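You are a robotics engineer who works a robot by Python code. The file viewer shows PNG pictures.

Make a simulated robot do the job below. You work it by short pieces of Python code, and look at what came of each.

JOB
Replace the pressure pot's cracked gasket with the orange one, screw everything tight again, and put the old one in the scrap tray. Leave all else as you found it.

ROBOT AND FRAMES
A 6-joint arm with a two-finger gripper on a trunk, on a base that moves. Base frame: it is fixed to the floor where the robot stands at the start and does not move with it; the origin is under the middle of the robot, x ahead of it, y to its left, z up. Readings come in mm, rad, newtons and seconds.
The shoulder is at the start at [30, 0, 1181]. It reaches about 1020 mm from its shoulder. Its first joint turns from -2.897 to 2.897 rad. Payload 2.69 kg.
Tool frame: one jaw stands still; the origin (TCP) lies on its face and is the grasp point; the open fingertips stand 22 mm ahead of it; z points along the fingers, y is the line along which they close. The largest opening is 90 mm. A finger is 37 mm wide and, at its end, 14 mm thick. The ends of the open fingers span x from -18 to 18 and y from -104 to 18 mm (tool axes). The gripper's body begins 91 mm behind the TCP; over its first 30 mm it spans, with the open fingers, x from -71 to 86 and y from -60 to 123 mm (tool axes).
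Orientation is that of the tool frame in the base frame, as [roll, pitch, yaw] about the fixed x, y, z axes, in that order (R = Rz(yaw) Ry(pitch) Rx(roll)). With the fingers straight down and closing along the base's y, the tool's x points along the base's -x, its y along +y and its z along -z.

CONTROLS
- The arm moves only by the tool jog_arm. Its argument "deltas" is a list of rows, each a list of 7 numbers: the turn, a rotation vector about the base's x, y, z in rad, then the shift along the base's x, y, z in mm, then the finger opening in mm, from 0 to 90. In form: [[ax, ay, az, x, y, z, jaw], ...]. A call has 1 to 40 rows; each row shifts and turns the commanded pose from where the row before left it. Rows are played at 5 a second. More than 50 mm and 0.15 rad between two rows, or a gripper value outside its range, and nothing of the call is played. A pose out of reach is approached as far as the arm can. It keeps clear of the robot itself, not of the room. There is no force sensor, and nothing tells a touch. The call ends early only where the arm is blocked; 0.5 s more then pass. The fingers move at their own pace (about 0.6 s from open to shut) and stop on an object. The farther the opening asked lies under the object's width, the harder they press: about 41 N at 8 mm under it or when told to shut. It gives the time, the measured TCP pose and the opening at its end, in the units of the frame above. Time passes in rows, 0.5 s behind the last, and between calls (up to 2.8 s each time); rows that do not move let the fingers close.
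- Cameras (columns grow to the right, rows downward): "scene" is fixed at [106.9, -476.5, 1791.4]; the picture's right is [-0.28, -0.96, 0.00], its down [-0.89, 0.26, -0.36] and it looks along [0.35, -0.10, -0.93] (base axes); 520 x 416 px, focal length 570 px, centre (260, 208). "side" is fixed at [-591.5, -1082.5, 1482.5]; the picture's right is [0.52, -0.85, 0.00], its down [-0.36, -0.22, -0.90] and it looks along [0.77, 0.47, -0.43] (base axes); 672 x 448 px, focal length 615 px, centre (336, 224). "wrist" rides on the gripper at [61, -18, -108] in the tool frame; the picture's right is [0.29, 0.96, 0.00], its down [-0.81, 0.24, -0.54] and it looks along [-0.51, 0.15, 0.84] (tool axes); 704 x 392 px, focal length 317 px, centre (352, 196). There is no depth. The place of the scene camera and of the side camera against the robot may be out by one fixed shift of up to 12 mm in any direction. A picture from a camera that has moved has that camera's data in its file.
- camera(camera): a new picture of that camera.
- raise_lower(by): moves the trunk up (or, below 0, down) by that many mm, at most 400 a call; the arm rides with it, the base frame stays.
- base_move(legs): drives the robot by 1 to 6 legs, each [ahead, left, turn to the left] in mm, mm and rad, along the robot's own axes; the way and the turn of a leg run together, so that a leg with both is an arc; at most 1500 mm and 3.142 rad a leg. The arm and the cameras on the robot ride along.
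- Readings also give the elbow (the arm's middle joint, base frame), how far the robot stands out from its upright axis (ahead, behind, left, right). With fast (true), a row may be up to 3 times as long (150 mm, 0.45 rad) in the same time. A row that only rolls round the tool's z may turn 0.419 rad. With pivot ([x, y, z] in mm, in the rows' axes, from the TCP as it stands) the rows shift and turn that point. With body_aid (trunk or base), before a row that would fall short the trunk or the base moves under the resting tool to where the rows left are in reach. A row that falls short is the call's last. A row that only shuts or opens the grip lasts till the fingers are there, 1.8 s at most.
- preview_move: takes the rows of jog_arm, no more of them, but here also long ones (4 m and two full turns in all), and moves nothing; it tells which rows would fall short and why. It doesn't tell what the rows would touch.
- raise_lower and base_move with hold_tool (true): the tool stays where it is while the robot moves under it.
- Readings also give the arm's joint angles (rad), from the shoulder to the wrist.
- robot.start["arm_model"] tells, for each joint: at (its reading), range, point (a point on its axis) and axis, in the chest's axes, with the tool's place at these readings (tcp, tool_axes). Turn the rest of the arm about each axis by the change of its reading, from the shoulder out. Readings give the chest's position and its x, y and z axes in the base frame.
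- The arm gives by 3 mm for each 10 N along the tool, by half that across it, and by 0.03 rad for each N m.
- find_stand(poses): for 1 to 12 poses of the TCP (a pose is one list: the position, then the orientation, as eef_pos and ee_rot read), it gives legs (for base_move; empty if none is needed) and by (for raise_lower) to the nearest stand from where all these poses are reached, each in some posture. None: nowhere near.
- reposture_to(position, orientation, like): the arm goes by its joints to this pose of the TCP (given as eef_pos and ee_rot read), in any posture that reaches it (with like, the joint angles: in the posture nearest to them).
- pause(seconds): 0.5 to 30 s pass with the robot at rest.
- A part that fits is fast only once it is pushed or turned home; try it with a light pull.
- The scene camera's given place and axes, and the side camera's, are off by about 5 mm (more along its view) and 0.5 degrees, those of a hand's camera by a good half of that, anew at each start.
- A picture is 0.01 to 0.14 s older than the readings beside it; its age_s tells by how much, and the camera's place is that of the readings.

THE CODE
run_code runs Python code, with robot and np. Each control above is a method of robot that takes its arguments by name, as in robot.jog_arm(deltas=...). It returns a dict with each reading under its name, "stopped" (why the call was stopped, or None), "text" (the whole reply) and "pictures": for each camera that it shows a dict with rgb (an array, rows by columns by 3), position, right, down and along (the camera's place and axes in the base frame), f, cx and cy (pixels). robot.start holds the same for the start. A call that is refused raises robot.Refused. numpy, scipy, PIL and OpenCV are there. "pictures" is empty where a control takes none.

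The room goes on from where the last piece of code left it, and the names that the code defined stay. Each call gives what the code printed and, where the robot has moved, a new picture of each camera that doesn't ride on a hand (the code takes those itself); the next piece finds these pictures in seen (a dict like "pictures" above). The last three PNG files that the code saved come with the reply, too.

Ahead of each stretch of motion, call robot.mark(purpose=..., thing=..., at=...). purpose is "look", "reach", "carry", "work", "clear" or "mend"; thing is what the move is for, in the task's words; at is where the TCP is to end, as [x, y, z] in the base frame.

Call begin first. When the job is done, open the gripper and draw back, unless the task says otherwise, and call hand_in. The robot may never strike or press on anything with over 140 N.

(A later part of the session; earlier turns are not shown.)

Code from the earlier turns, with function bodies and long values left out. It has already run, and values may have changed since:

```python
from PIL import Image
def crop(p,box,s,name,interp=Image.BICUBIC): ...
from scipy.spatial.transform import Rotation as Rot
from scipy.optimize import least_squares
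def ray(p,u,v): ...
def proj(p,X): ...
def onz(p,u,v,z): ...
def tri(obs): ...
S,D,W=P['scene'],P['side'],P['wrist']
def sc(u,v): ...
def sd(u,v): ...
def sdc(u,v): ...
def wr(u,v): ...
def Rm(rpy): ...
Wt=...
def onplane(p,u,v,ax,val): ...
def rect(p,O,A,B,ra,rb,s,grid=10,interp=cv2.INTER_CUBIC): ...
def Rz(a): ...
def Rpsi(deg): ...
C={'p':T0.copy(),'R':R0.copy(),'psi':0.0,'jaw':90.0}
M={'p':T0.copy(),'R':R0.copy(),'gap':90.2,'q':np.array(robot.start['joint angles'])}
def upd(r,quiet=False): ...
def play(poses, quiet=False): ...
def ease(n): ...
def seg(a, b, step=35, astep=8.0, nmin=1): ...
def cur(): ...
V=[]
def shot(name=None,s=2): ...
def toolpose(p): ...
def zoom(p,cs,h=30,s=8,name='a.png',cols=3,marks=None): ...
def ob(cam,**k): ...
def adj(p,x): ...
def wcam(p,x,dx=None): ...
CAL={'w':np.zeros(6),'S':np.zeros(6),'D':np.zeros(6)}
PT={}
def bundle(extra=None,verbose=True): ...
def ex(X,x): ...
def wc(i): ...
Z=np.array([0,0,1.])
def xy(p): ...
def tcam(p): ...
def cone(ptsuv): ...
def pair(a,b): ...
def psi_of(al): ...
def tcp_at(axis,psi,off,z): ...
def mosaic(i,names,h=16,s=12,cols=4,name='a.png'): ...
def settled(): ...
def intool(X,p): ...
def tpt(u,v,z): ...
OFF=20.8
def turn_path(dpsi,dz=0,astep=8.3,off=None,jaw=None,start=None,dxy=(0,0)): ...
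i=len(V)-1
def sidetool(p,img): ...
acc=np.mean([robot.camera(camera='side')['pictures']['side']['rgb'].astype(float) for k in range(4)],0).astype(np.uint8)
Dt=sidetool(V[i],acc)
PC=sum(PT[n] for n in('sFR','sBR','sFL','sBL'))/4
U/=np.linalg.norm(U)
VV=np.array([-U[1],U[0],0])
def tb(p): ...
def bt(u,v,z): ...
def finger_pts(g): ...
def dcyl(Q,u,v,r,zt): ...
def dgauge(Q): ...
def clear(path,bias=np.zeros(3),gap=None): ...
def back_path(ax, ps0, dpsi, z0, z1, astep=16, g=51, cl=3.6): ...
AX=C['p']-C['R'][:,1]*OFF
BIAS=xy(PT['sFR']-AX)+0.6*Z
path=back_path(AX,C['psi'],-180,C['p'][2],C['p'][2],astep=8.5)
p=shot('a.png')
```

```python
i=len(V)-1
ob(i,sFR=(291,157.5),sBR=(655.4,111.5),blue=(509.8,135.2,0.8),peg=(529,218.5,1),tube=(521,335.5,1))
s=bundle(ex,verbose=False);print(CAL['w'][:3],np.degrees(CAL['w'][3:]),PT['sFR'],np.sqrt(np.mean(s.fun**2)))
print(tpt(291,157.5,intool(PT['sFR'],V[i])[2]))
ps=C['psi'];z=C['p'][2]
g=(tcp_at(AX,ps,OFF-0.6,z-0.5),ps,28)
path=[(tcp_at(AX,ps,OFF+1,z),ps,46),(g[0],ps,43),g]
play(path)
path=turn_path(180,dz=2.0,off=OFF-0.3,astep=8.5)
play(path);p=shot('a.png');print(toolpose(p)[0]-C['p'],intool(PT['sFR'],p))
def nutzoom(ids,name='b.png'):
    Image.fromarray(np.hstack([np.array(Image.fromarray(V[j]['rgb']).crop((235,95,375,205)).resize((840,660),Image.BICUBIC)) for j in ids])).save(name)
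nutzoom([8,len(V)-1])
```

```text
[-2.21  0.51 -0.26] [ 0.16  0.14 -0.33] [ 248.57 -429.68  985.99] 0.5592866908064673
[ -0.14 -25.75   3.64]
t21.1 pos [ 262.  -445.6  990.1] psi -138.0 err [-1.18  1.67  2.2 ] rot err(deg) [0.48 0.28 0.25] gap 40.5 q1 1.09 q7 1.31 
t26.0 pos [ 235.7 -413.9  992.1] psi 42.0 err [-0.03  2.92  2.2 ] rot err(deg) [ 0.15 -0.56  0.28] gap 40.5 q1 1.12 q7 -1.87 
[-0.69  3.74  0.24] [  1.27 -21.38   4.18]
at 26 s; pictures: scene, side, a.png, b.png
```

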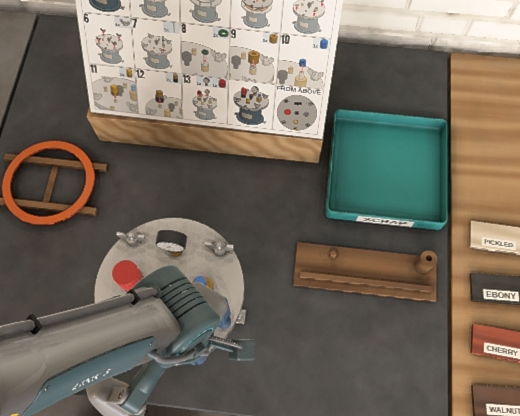

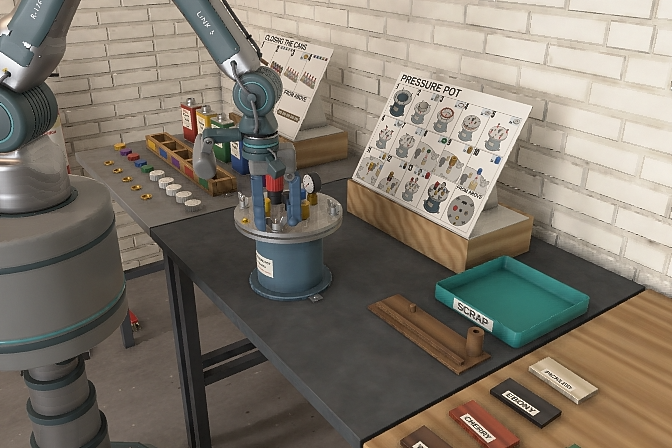

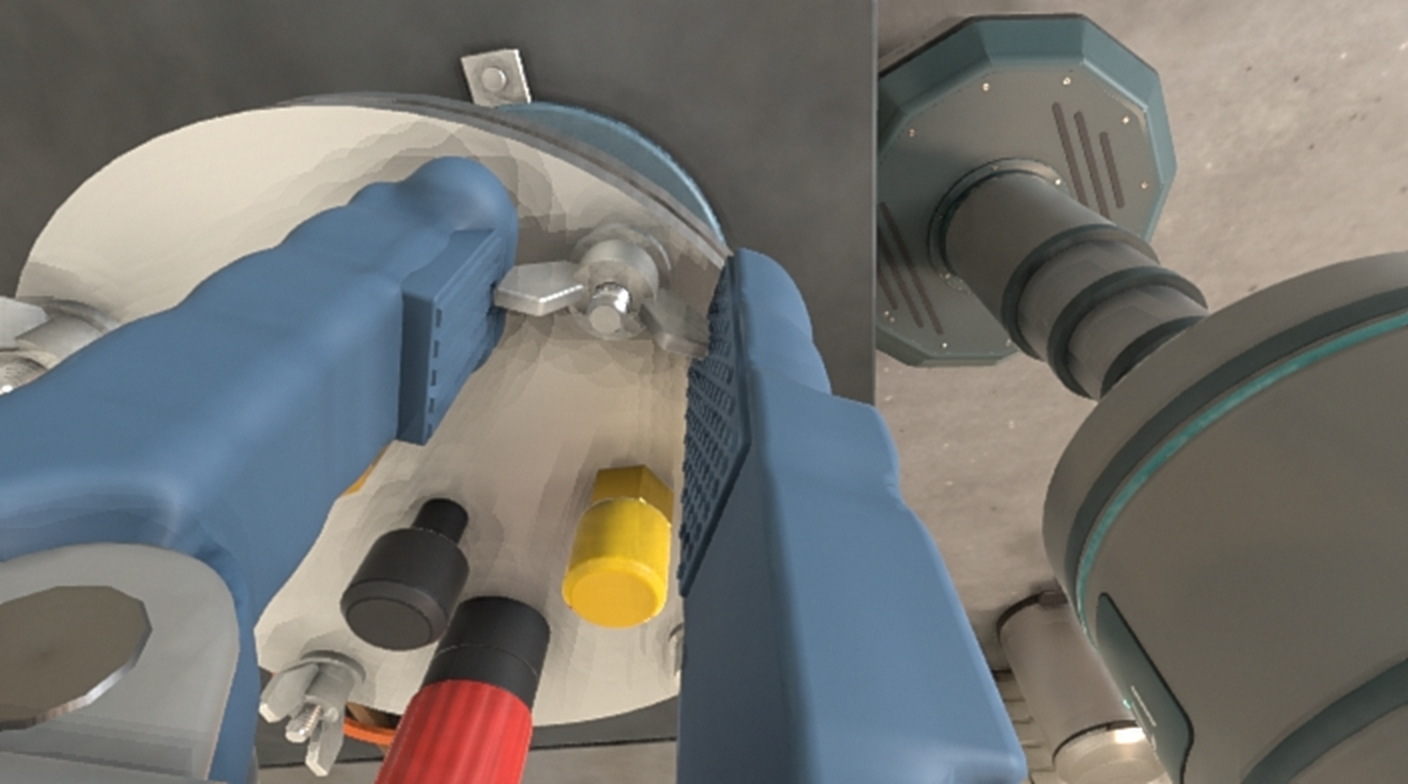

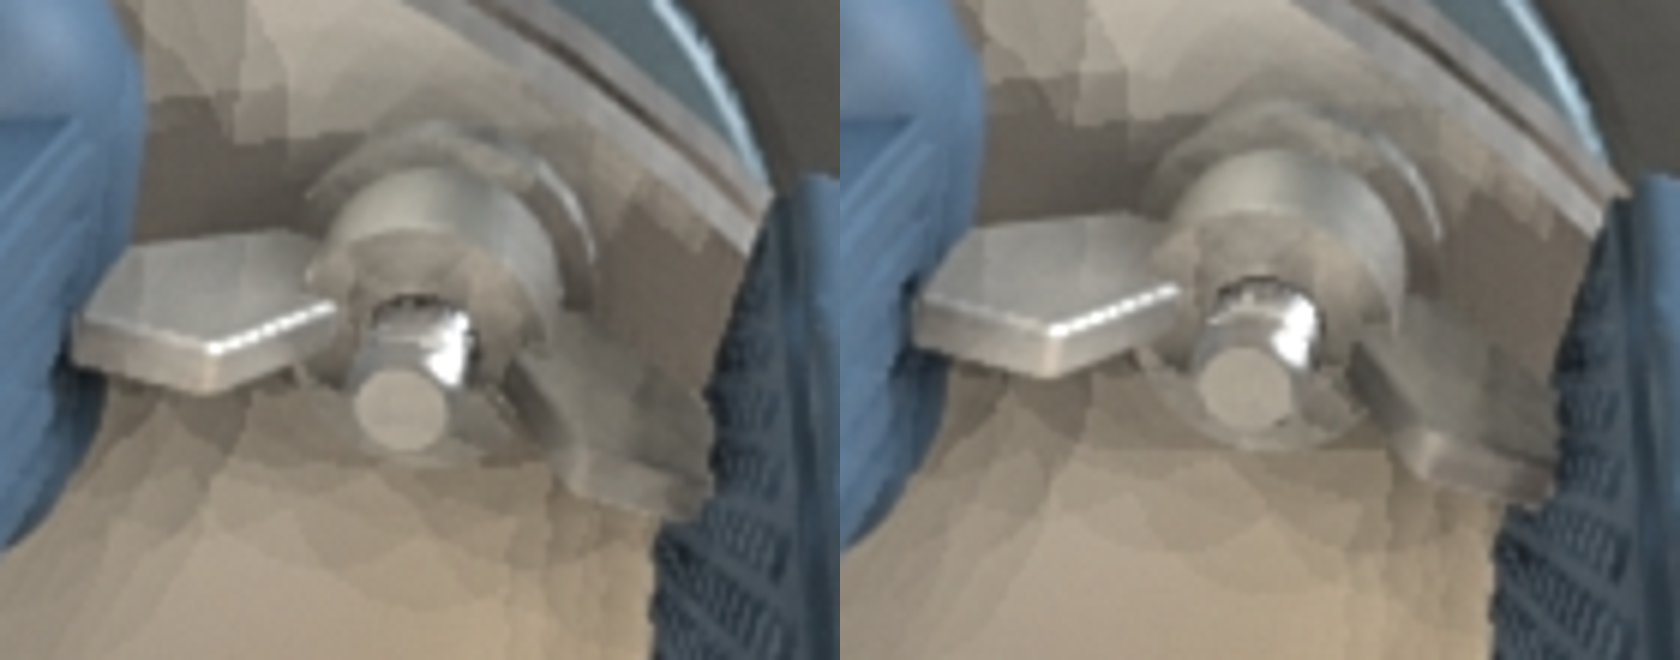

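```python
def info(p,name=None):
    T,R=toolpose(p);print('   settled',T,'err',T-C['p'],'yaw err %.2f'%np.degrees(Rot.from_matrix(R@C['R'].T).as_rotvec()[2]), '' if name is None else intool(PT[name],p))
def cycle(ax,zg,dpsi,dz,name,ps_next=None,g=51,cl=3.6):
    # open, swing back, regrip at height zg, turn by dpsi
    ps0=C['psi'];back=-np.sign(dpsi)*180 if ps_next is None else ps_next-ps0
    path=back_path(ax,ps0,back,zg,zg,astep=8.5,g=g,cl=cl)
    ps=ps0+back
    path+=[(tcp_at(ax,ps,OFF+1.2,zg),ps,46),(tcp_at(ax,ps,OFF,zg),ps,43),(tcp_at(ax,ps,OFF,zg),ps,28)]
    play(path);p=shot();info(p,name)
    assert 38.5<M['gap']<42.5
    play(turn_path(dpsi,dz=dz,astep=8.5));p=shot();info(p,name)
AX=AX+np.array([-0.8,-0.3,0])
cycle(AX,989.0,180,4.5,'sFR')
nutzoom([len(V)-2,len(V)-1])
```

```text
t32.1 pos [ 261.  -446.   991.2] psi -138.0 err [-1.78  2.01  2.2 ] rot err(deg) [ 0.2   0.34 -0.33] gap 40.5 q1 1.09 q7 1.32 
   settled [ 263.39 -446.3   988.9 ] err [ 0.61  1.71 -0.1 ] yaw err -0.12 [  0.07 -22.25   3.01]
t37.2 pos [ 236.3 -413.8  991.4] psi 42.0 err [ 1.37  3.32 -2.1 ] rot err(deg) [ 0.33 -0.4   0.74] gap 40.5 q1 1.12 q7 -1.88 
   settled [ 235.31 -413.74  991.45] err [ 0.38  3.38 -2.05] yaw err 0.91 [  1.21 -20.72   5.39]
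at 37 s; pictures: scene, side, b.png
```

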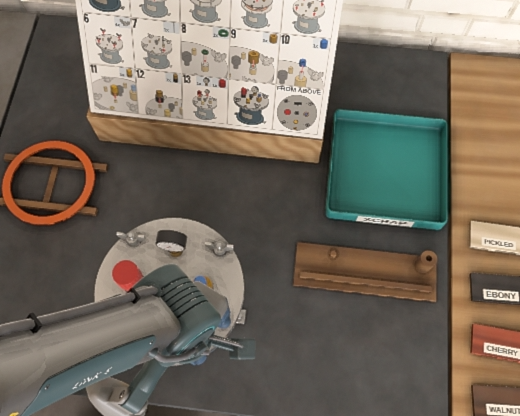

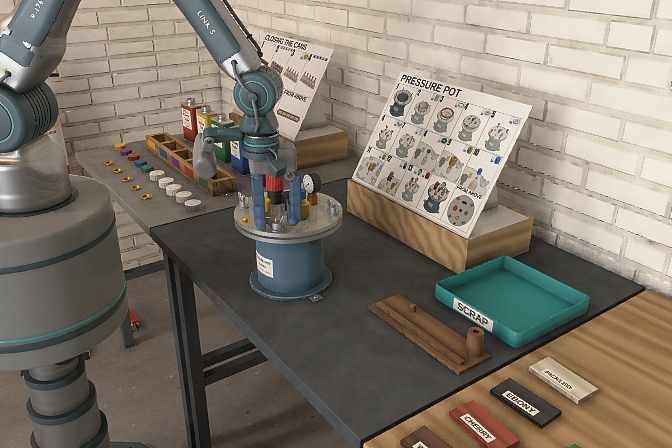

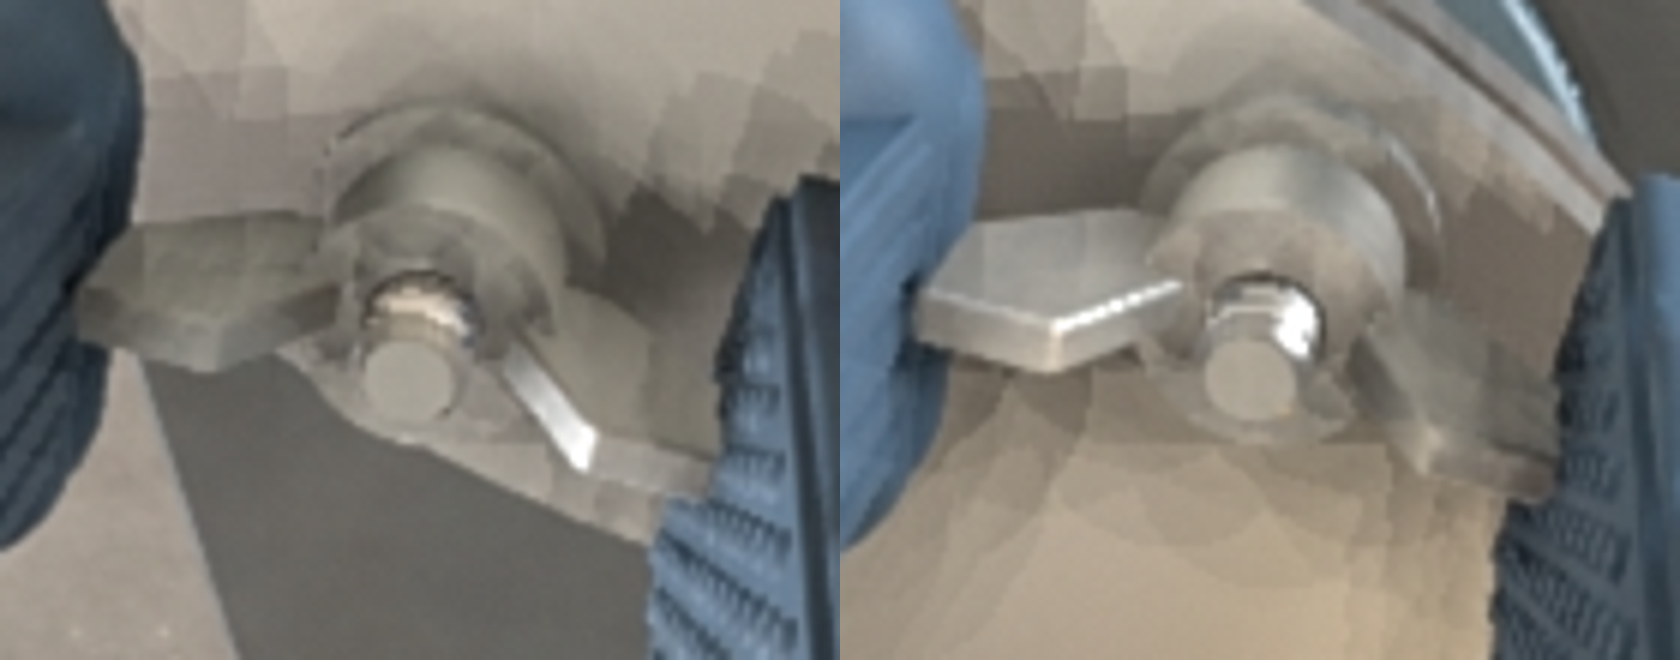

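```python
AX=AX+np.array([-0.3,0.0,0])
ids=[len(V)-1]
for k in range(2):
    cycle(AX,988.5,180,5.5,'sFR');ids.append(len(V)-1)
    if toolpose(V[-1])[0][2]-C['p'][2]>-1.0: break
nutzoom(ids[-2:])
```

```text
t43.4 pos [ 261.6 -445.   990.1] psi -138.0 err [-0.88  3.01  1.6 ] rot err(deg) [0.27 0.01 0.19] gap 40.5 q1 1.09 q7 1.31 
   settled [ 262.73 -445.4   987.16] err [ 0.25  2.61 -1.34] yaw err 0.18 [  0.08 -21.15   1.17]
t48.4 pos [ 235.8 -413.8  989.6] psi 42.0 err [ 1.17  3.32 -4.4 ] rot err(deg) [ 0.23 -0.03  0.4 ] gap 40.5 q1 1.12 q7 -1.86 
   settled [ 234.31 -414.09  990.36] err [-0.32  3.02 -3.64] yaw err 0.49 [  0.05 -21.16   4.21]
t54.4 pos [ 261.2 -446.5  989.7] psi -138.0 err [-1.28  1.51  1.2 ] rot err(deg) [-0.12 -0.26 -0.1 ] gap 40.0 q1 1.09 q7 1.31 
   settled [ 262.18 -445.02  986.97] err [-0.3   2.99 -1.53] yaw err -0.04 [  0.15 -20.51   0.8 ]
t59.7 pos [ 234.4 -413.   987.9] psi 42.0 err [-0.23  4.12 -6.1 ] rot err(deg) [1.01 0.3  0.57] gap 39.5 q1 1.11 q7 -1.86 
   settled [ 235.8  -413.47  987.86] err [ 1.17  3.65 -6.14] yaw err 0.74 [  1.65 -20.61   1.47]
at 60 s; pictures: scene, side, b.png
```

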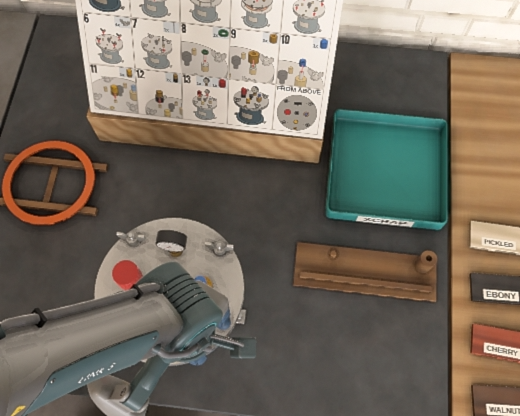

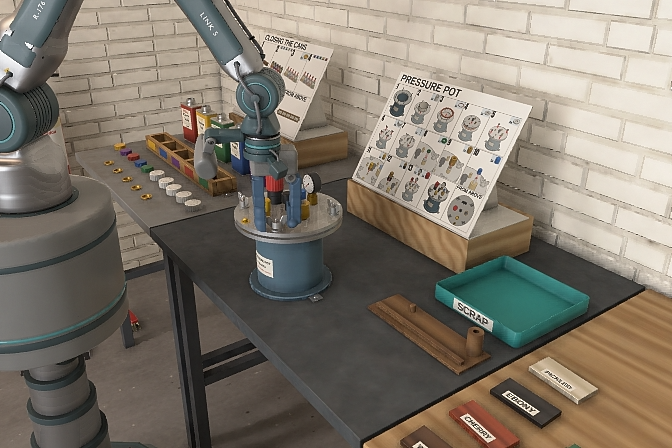

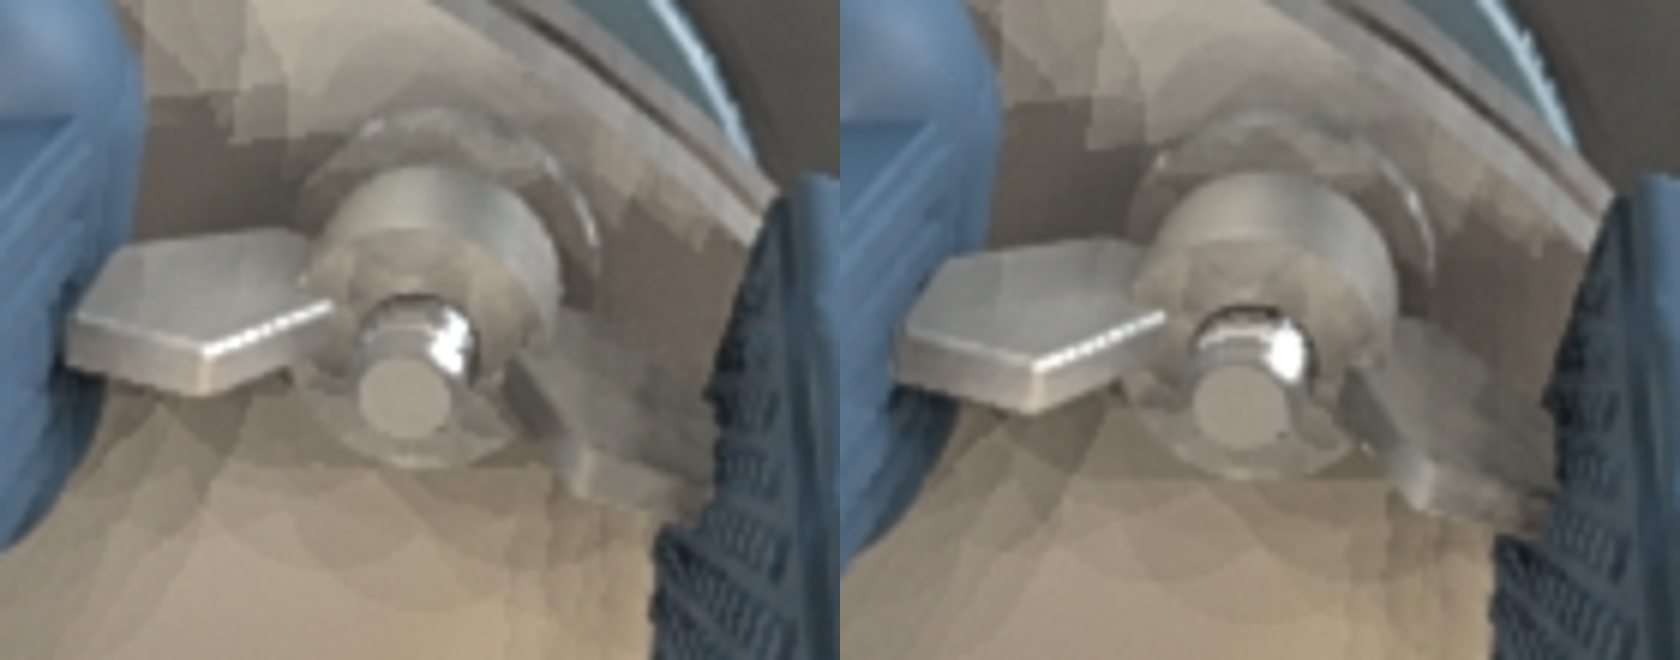

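```python
ids=[len(V)-1];zg=993
for k in range(2):
    cycle(AX,zg,180,5.0,'sFR');ids.append(len(V)-1);zg+=1
    if toolpose(V[-1])[0][2]-C['p'][2]>-1.0: break
nutzoom(ids[-2:])
crop(robot.camera(camera='side')['pictures']['side'],(245,185,315,245),14,'c.png',Image.LANCZOS)
```

```text
t65.9 pos [ 260.6 -446.3  995.6] psi -138.0 err [-1.88  1.71  2.6 ] rot err(deg) [ 0.2   0.18 -0.32] gap 40.2 q1 1.09 q7 1.32 
   settled [ 263.11 -443.77  994.39] err [0.63 4.24 1.39] yaw err 0.02 [ -1.31 -20.17   8.48]
t70.8 pos [ 235.7 -413.8  995.5] psi 42.0 err [ 1.07  3.32 -2.5 ] rot err(deg) [ 0.7  -0.37  0.63] gap 40.2 q1 1.12 q7 -1.88 
   settled [ 235.38 -415.13  994.31] err [ 0.75  1.99 -3.69] yaw err 0.72 [  0.3 -19.7   8.2]
t77.3 pos [ 261.5 -445.5  995.7] psi -138.0 err [-0.98  2.51  1.7 ] rot err(deg) [ 0.45  0.33 -0.04] gap 40.2 q1 1.09 q7 1.32 
   settled [ 263.52 -445.43  995.01] err [1.04 2.59 1.01] yaw err 0.12 [ -0.5  -21.65   9.15]
t82.3 pos [ 236.5 -414.1  996.8] psi 42.0 err [ 1.87  3.02 -2.2 ] rot err(deg) [ 0.21 -0.28  0.51] gap 40.2 q1 1.12 q7 -1.87 
   settled [ 234.35 -413.77  995.84] err [-0.28  3.35 -3.16] yaw err 0.60 [  0.38 -21.38   9.77]
at 82 s; pictures: scene, side, b.png, c.png
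```

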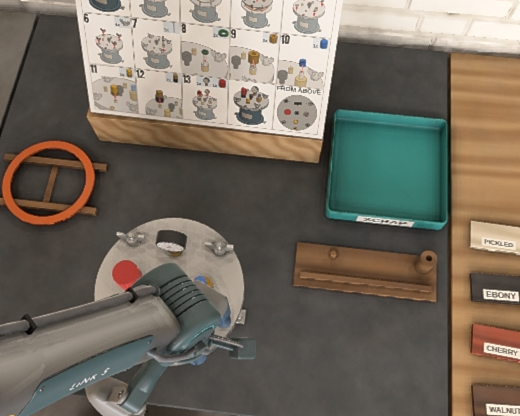

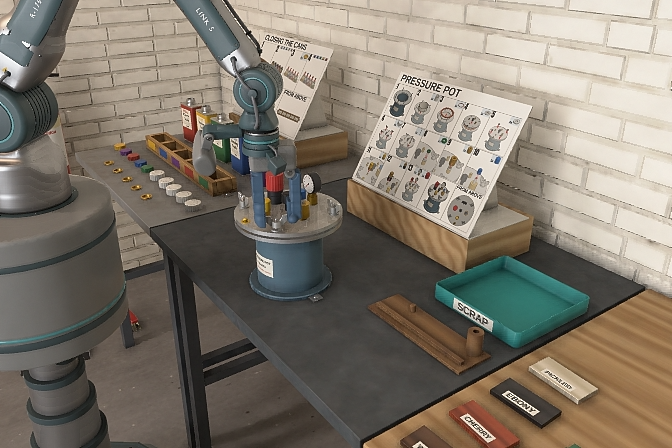

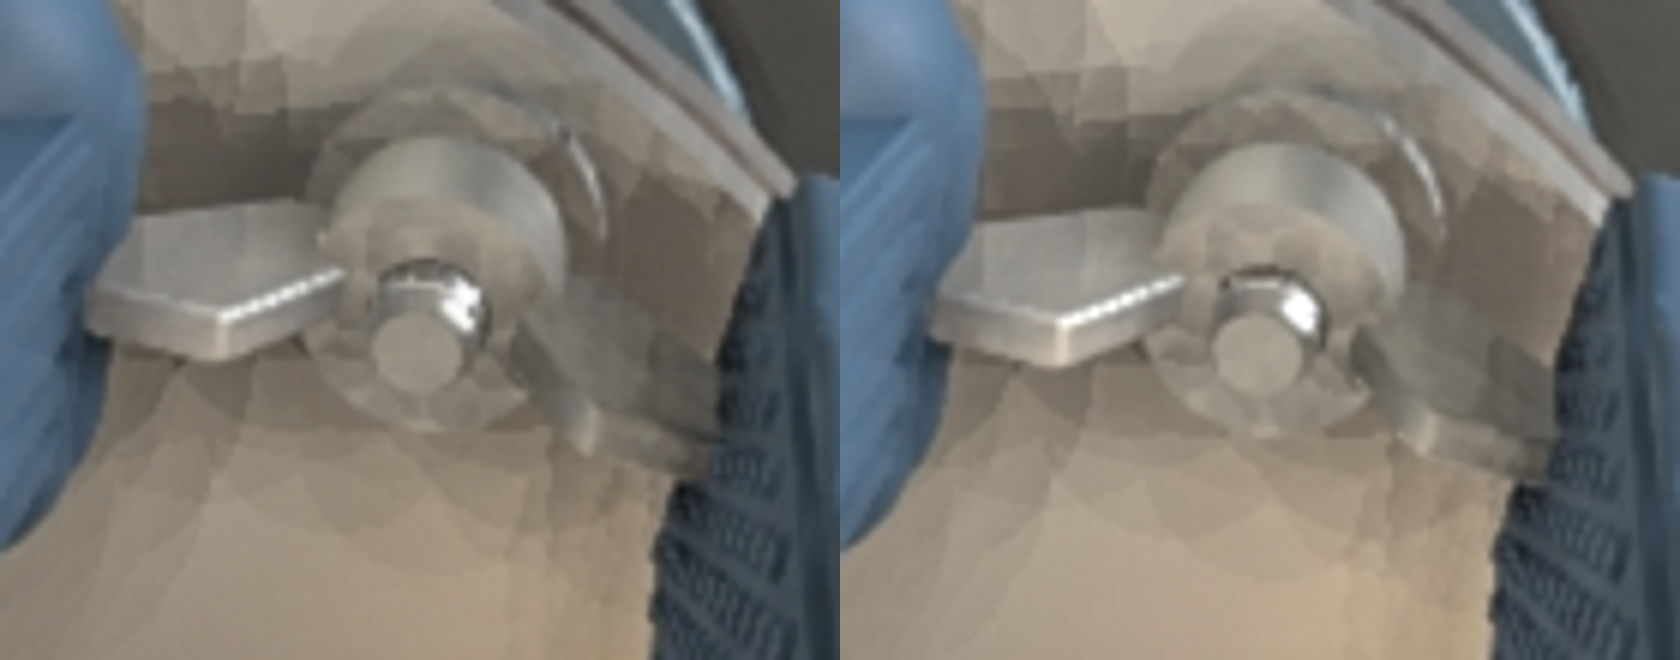

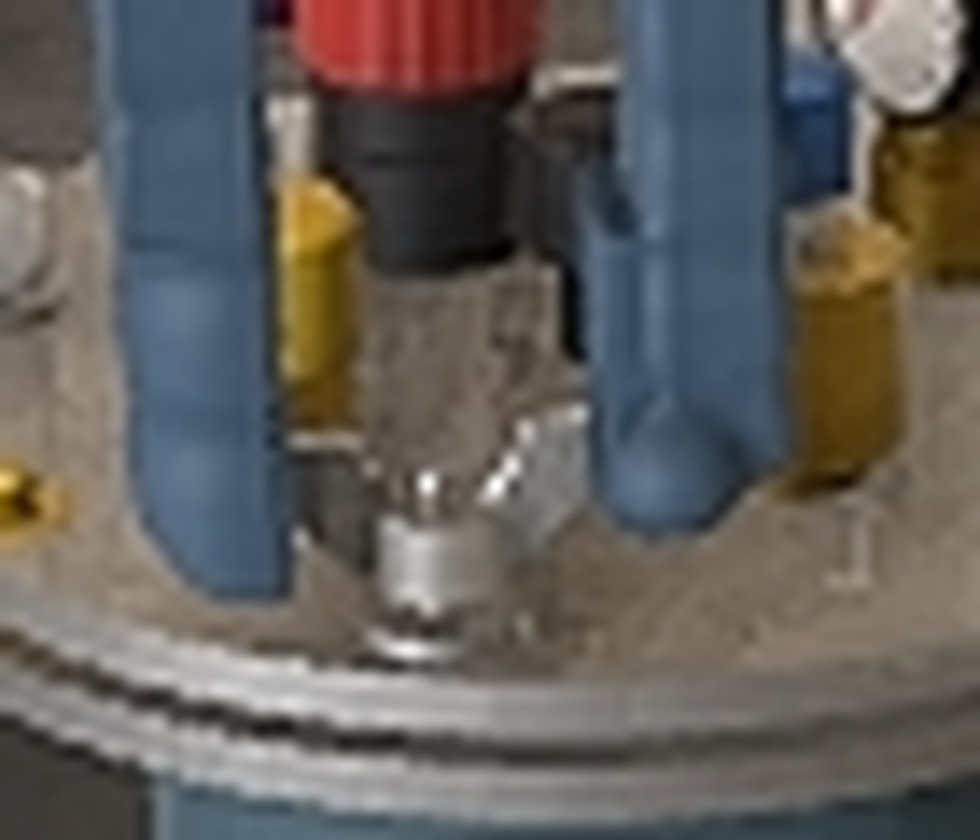

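```python
def nut_h(L,Rr,st,zs):
    cv=lambda q:(235+q[0]/6,95+q[1]/6)
    s0=tpt(*cv(st),zs)
    wt=adj(Wt,CAL['w'])
    def f(x):
        c,s_=np.cos(x[1]),np.sin(x[1])
        a=np.array([s0[0],s0[1],zs-x[0]])
        ex=np.array([c,s_,0]);ey=np.array([-s_,c,0])
        return np.r_[proj(wt,a-1.8*ex-x[2]*ey)-cv(L),proj(wt,a-1.8*ex+x[2]*ey)-cv(Rr)]
    r=least_squares(f,[3,0,12]);return s0,r.x*[1,57.3,1],r.fun
for a,L,Rr,st,zs in[(65,(213,393),(575,497),(400,410),2.5),(245,(213,378),(577,480),(405,387),4.5),(425,(215,372),(578,475),(410,379),5.3),(605,(205,398),(578,500),(403,397),3.8),(785,(195,415),(577,515),(400,402),2),(965,(220,362),(582,455),(417,352),8.7),(1145,(218,369),(582,457),(418,356),10)]:
    print(a,*nut_h(L,Rr,st,zs))
acc2=np.mean([robot.camera(camera='side')['pictures']['side']['rgb'].astype(float) for k in range(4)],0).astype(np.uint8)
Dc=adj(D,CAL['D']);a=dict(Dc,rgb=acc);b=dict(Dc,rgb=acc2)
Image.fromarray(np.hstack([rect(q,xy(PT['sFR'])+960*Z,Dc['right'],-Z,(-30,30),(-45,15),13,grid=5) for q in(a,b)])).save('a.png')
```

```text
65 [ -0.79 -21.21   2.5 ] [ 1.45  0.7  11.99] [-1.07 -0.08 -1.   -0.58]
245 [ -0.1  -21.31   4.5 ] [ 2.59  0.35 12.07] [-0.75 -0.06 -0.71 -0.41]
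425 [  0.16 -21.14   5.3 ] [ 3.11  0.72 12.07] [-0.36 -0.03 -0.34 -0.2 ]
605 [ -0.49 -21.26   3.8 ] [ 3.9  -0.07 12.2 ] [-0.98 -0.07 -0.92 -0.53]
785 [  0.04 -21.31   2.  ] [ 5.22 -0.75 12.16] [-1.07 -0.08 -1.01 -0.58]
965 [  0.55 -21.21   8.7 ] [ 5.04 -1.01 12.06] [-0.37 -0.03 -0.35 -0.2 ]
1145 [ -0.36 -21.11  10.  ] [ 5.29 -1.74 12.23] [-0. -0. -0. -0.]
at 82 s; pictures: a.png
```

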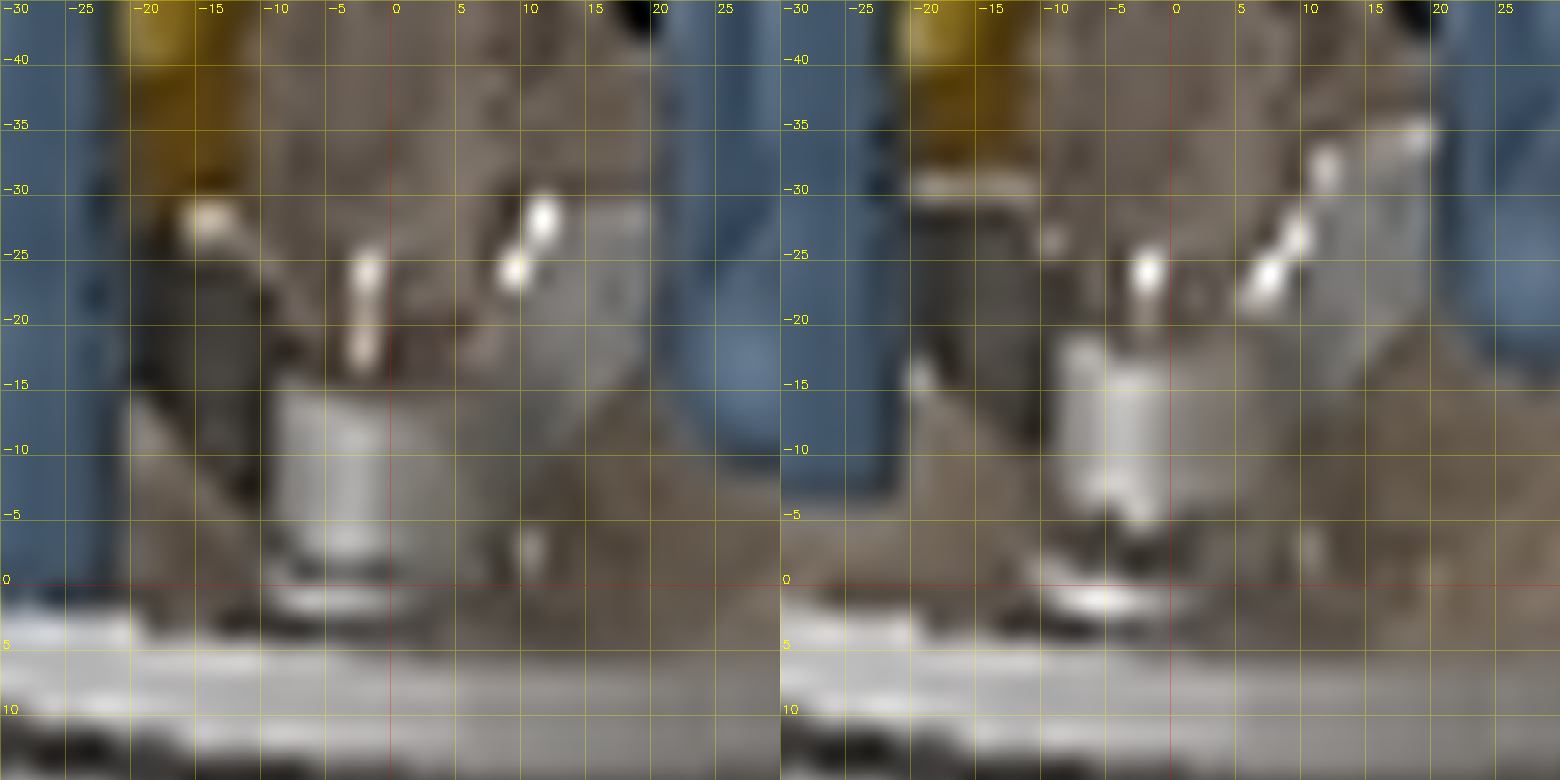

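```python
zg=993.5
path=back_path(AX,C['psi'],-180,zg,zg,astep=8.5)
play(path[:2]);p=shot();info(p,'sFR')
nutzoom([len(V)-2,len(V)-1])
acc3=np.mean([robot.camera(camera='side')['pictures']['side']['rgb'].astype(float) for k in range(4)],0).astype(np.uint8)
Image.fromarray(np.hstack([rect(dict(Dc,rgb=q),xy(PT['sFR'])+960*Z,Dc['right'],-Z,(-30,30),(-45,15),13,grid=5) for q in(acc2,acc3)])).save('a.png')
```

```text
t83.1 pos [ 230.5 -412.3  996.4] psi 42.0 err [-1.72  2.14  2.9 ] rot err(deg) [-0.15 -0.14  0.05] gap 50.5 q1 1.12 q7 -1.85 
   settled [ 230.64 -412.53  994.63] err [-1.58  1.92  1.13] yaw err 0.30 [ -1.71 -24.77   8.62]
at 83 s; pictures: scene, side, b.png, a.png
```

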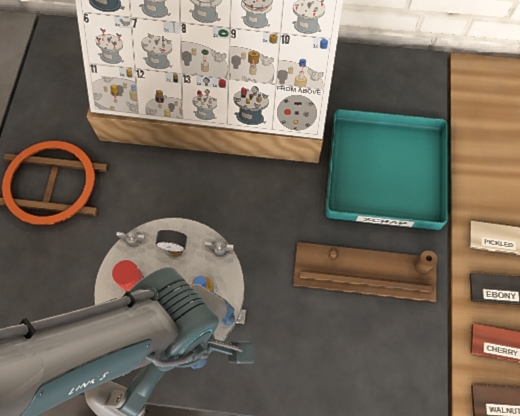

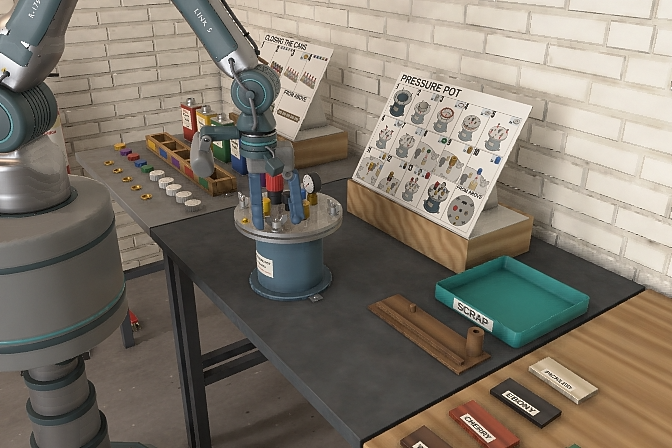

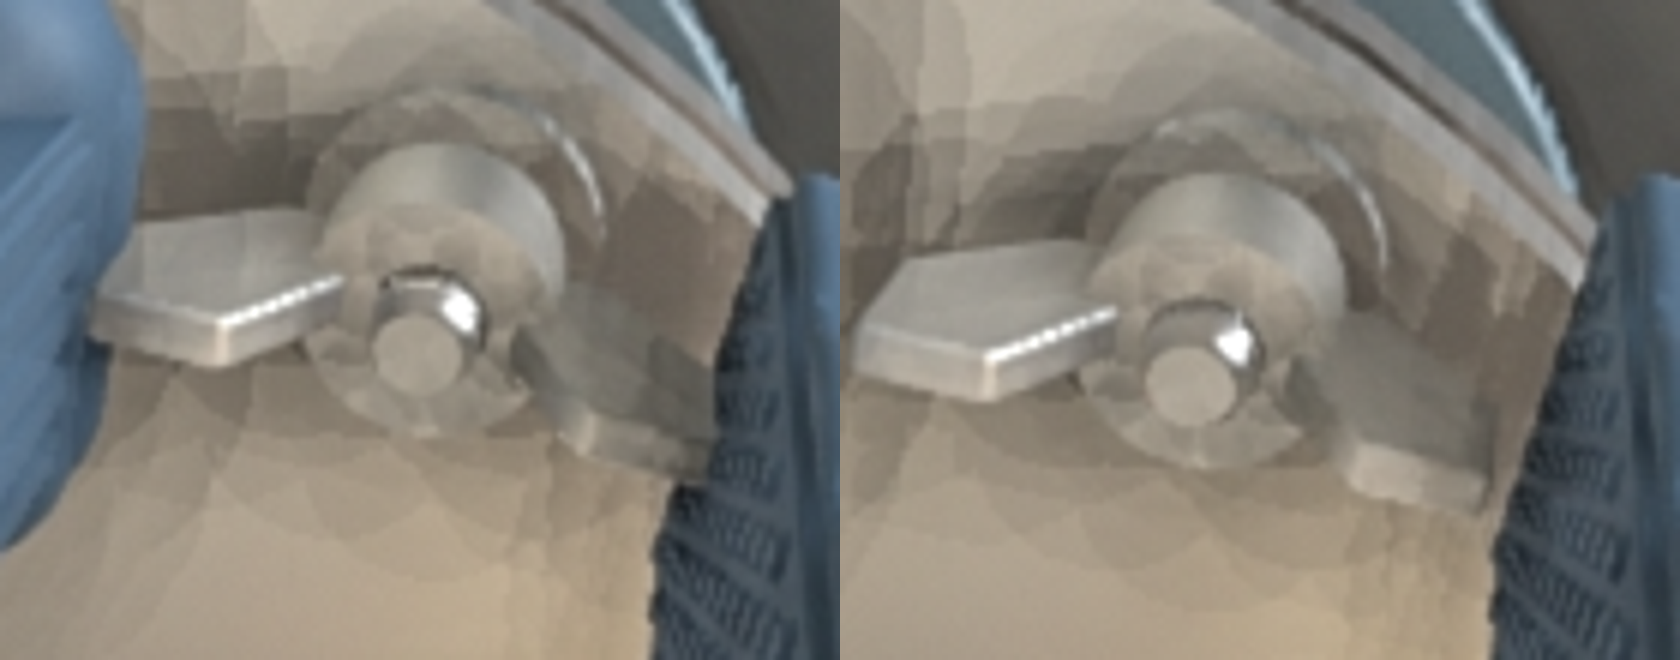

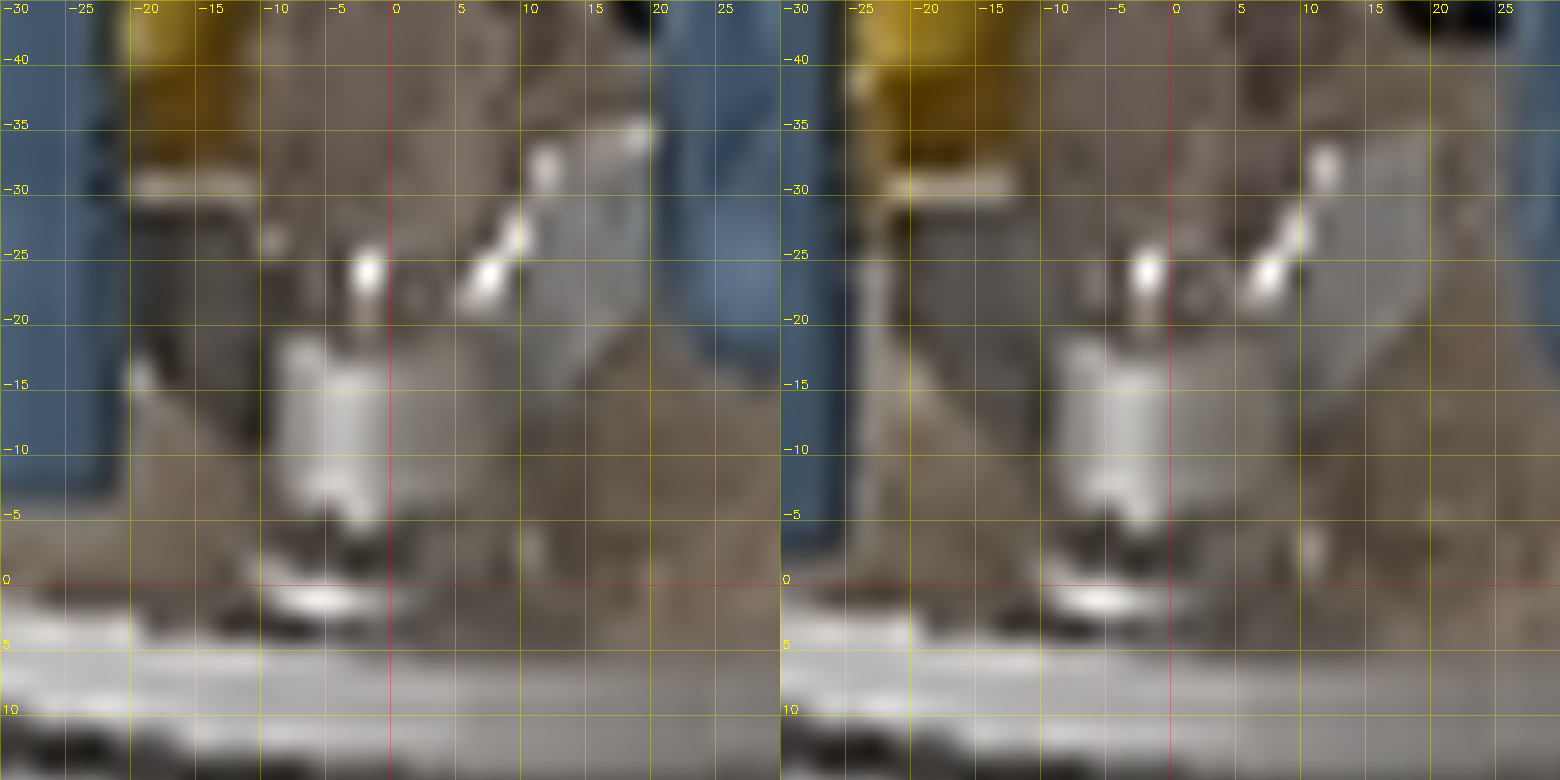

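```python
AX=AX+np.array([1.0,0.8,0])
def cycle(ax,zg,dpsi,dz,name,ps_next=None,g=51,cl=3.6,quiet=True,opened=False):
    ps0=C['psi'];back=-np.sign(dpsi)*180 if ps_next is None else ps_next-ps0
    path=back_path(ax,ps0,back,zg,zg,astep=8.5,g=g,cl=cl)
    if opened: path=path[2:]
    ps=ps0+back
    path+=[(tcp_at(ax,ps,OFF+1.2,zg),ps,46),(tcp_at(ax,ps,OFF,zg),ps,43),(tcp_at(ax,ps,OFF,zg),ps,28)]
    r=play(path,quiet);e0=M['e'].copy();g0=M['gap']
    assert 38.5<M['gap']<42.5 and not r['stopped'],M['gap']
    r=play(turn_path(dpsi,dz=dz,astep=8.5),quiet);p=shot();T,R=toolpose(p)
    ye=np.degrees(Rot.from_matrix(R@C['R'].T).as_rotvec()[2])
    print('t%.0f grip err'%r['clock'],e0,'gap',g0,'| end err',M['e'],'settled',T-C['p'],'z %.1f yaw %.2f %.2f gap'%(T[2],np.degrees(M['er'][2]),ye),M['gap'])
    assert not r['stopped']
    return (M['e'][2]+T[2]-C['p'][2])/2,ye
ids=[];tot=1145;zg=992.3
for k in range(4):
    ez,ye=cycle(AX,zg,180,5.0,'sFR',opened=(k==0));ids.append(len(V)-1);zg+=0.63;tot+=180
    if ez>-0.7: break
print(tot)
nutzoom([ids[0],ids[-1]])
```

```text
t94 grip err [-1.18  4.01  4.  ] gap 40.3 | end err [-1.53  1.72 -0.4 ] settled [-2.32  2.38 -2.98] z 994.3 yaw 0.05 0.20 gap 40.3
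t105 grip err [-0.38  3.01  1.37] gap 40.3 | end err [0.17 2.52 1.87] settled [-2.03  0.52 -0.84] z 997.1 yaw -0.00 0.14 gap 40.3
1505
at 105 s; pictures: scene, side, b.png
```

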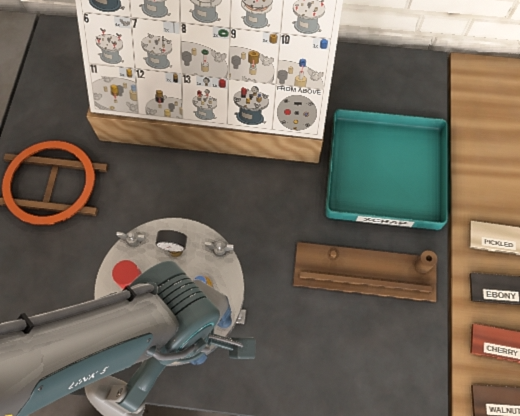

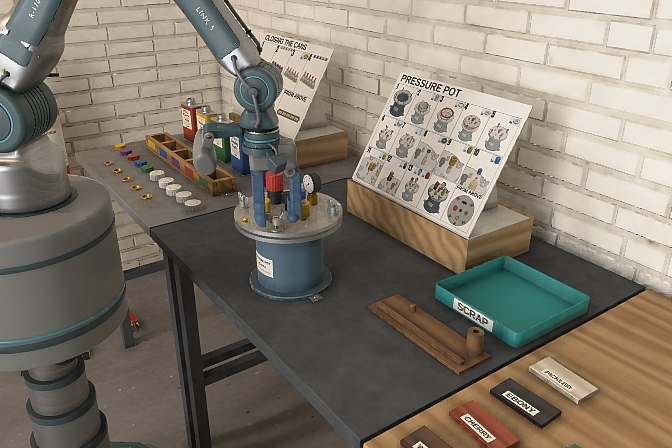

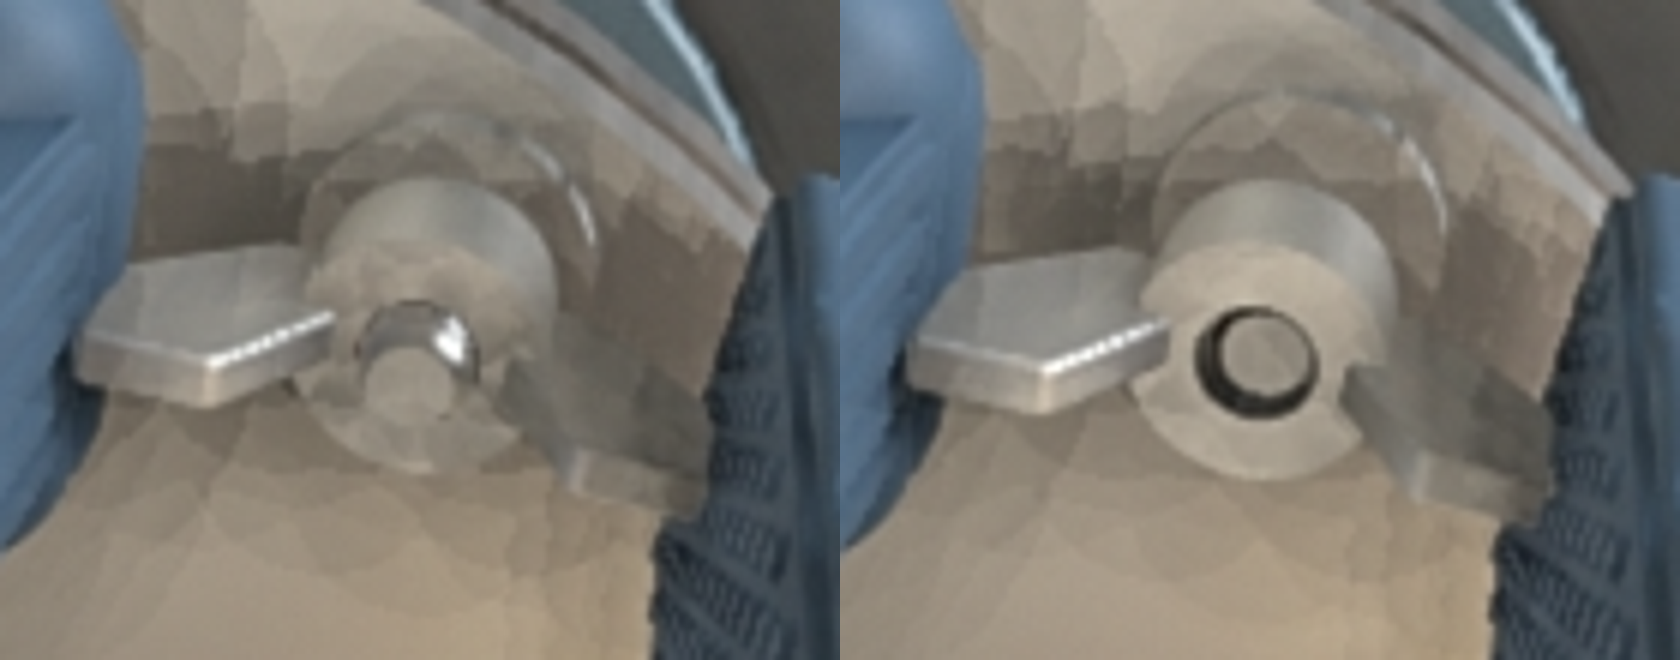

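```python
Sc=adj(S,CAL['S']);Dc=adj(D,CAL['D'])
Image.fromarray(rect(Sc,bt(0,0,796),-VV,-U,(-450,520),(-450,260),1.6,grid=50)).save('a.png')
Image.fromarray(rect(wc(1),bt(0,0,796),-VV,-U,(-450,520),(-450,260),1.6,grid=50)).save('b.png')
Image.fromarray(rect(Dc,bt(0,0,796),-VV,-U,(-450,520),(-450,260),1.6,grid=50)).save('c.png')
print(tb(np.array([0,0,0.])))
```

```text
[-461.27  233.97    0.  ]
at 105 s; pictures: a.png, b.png, c.png
```

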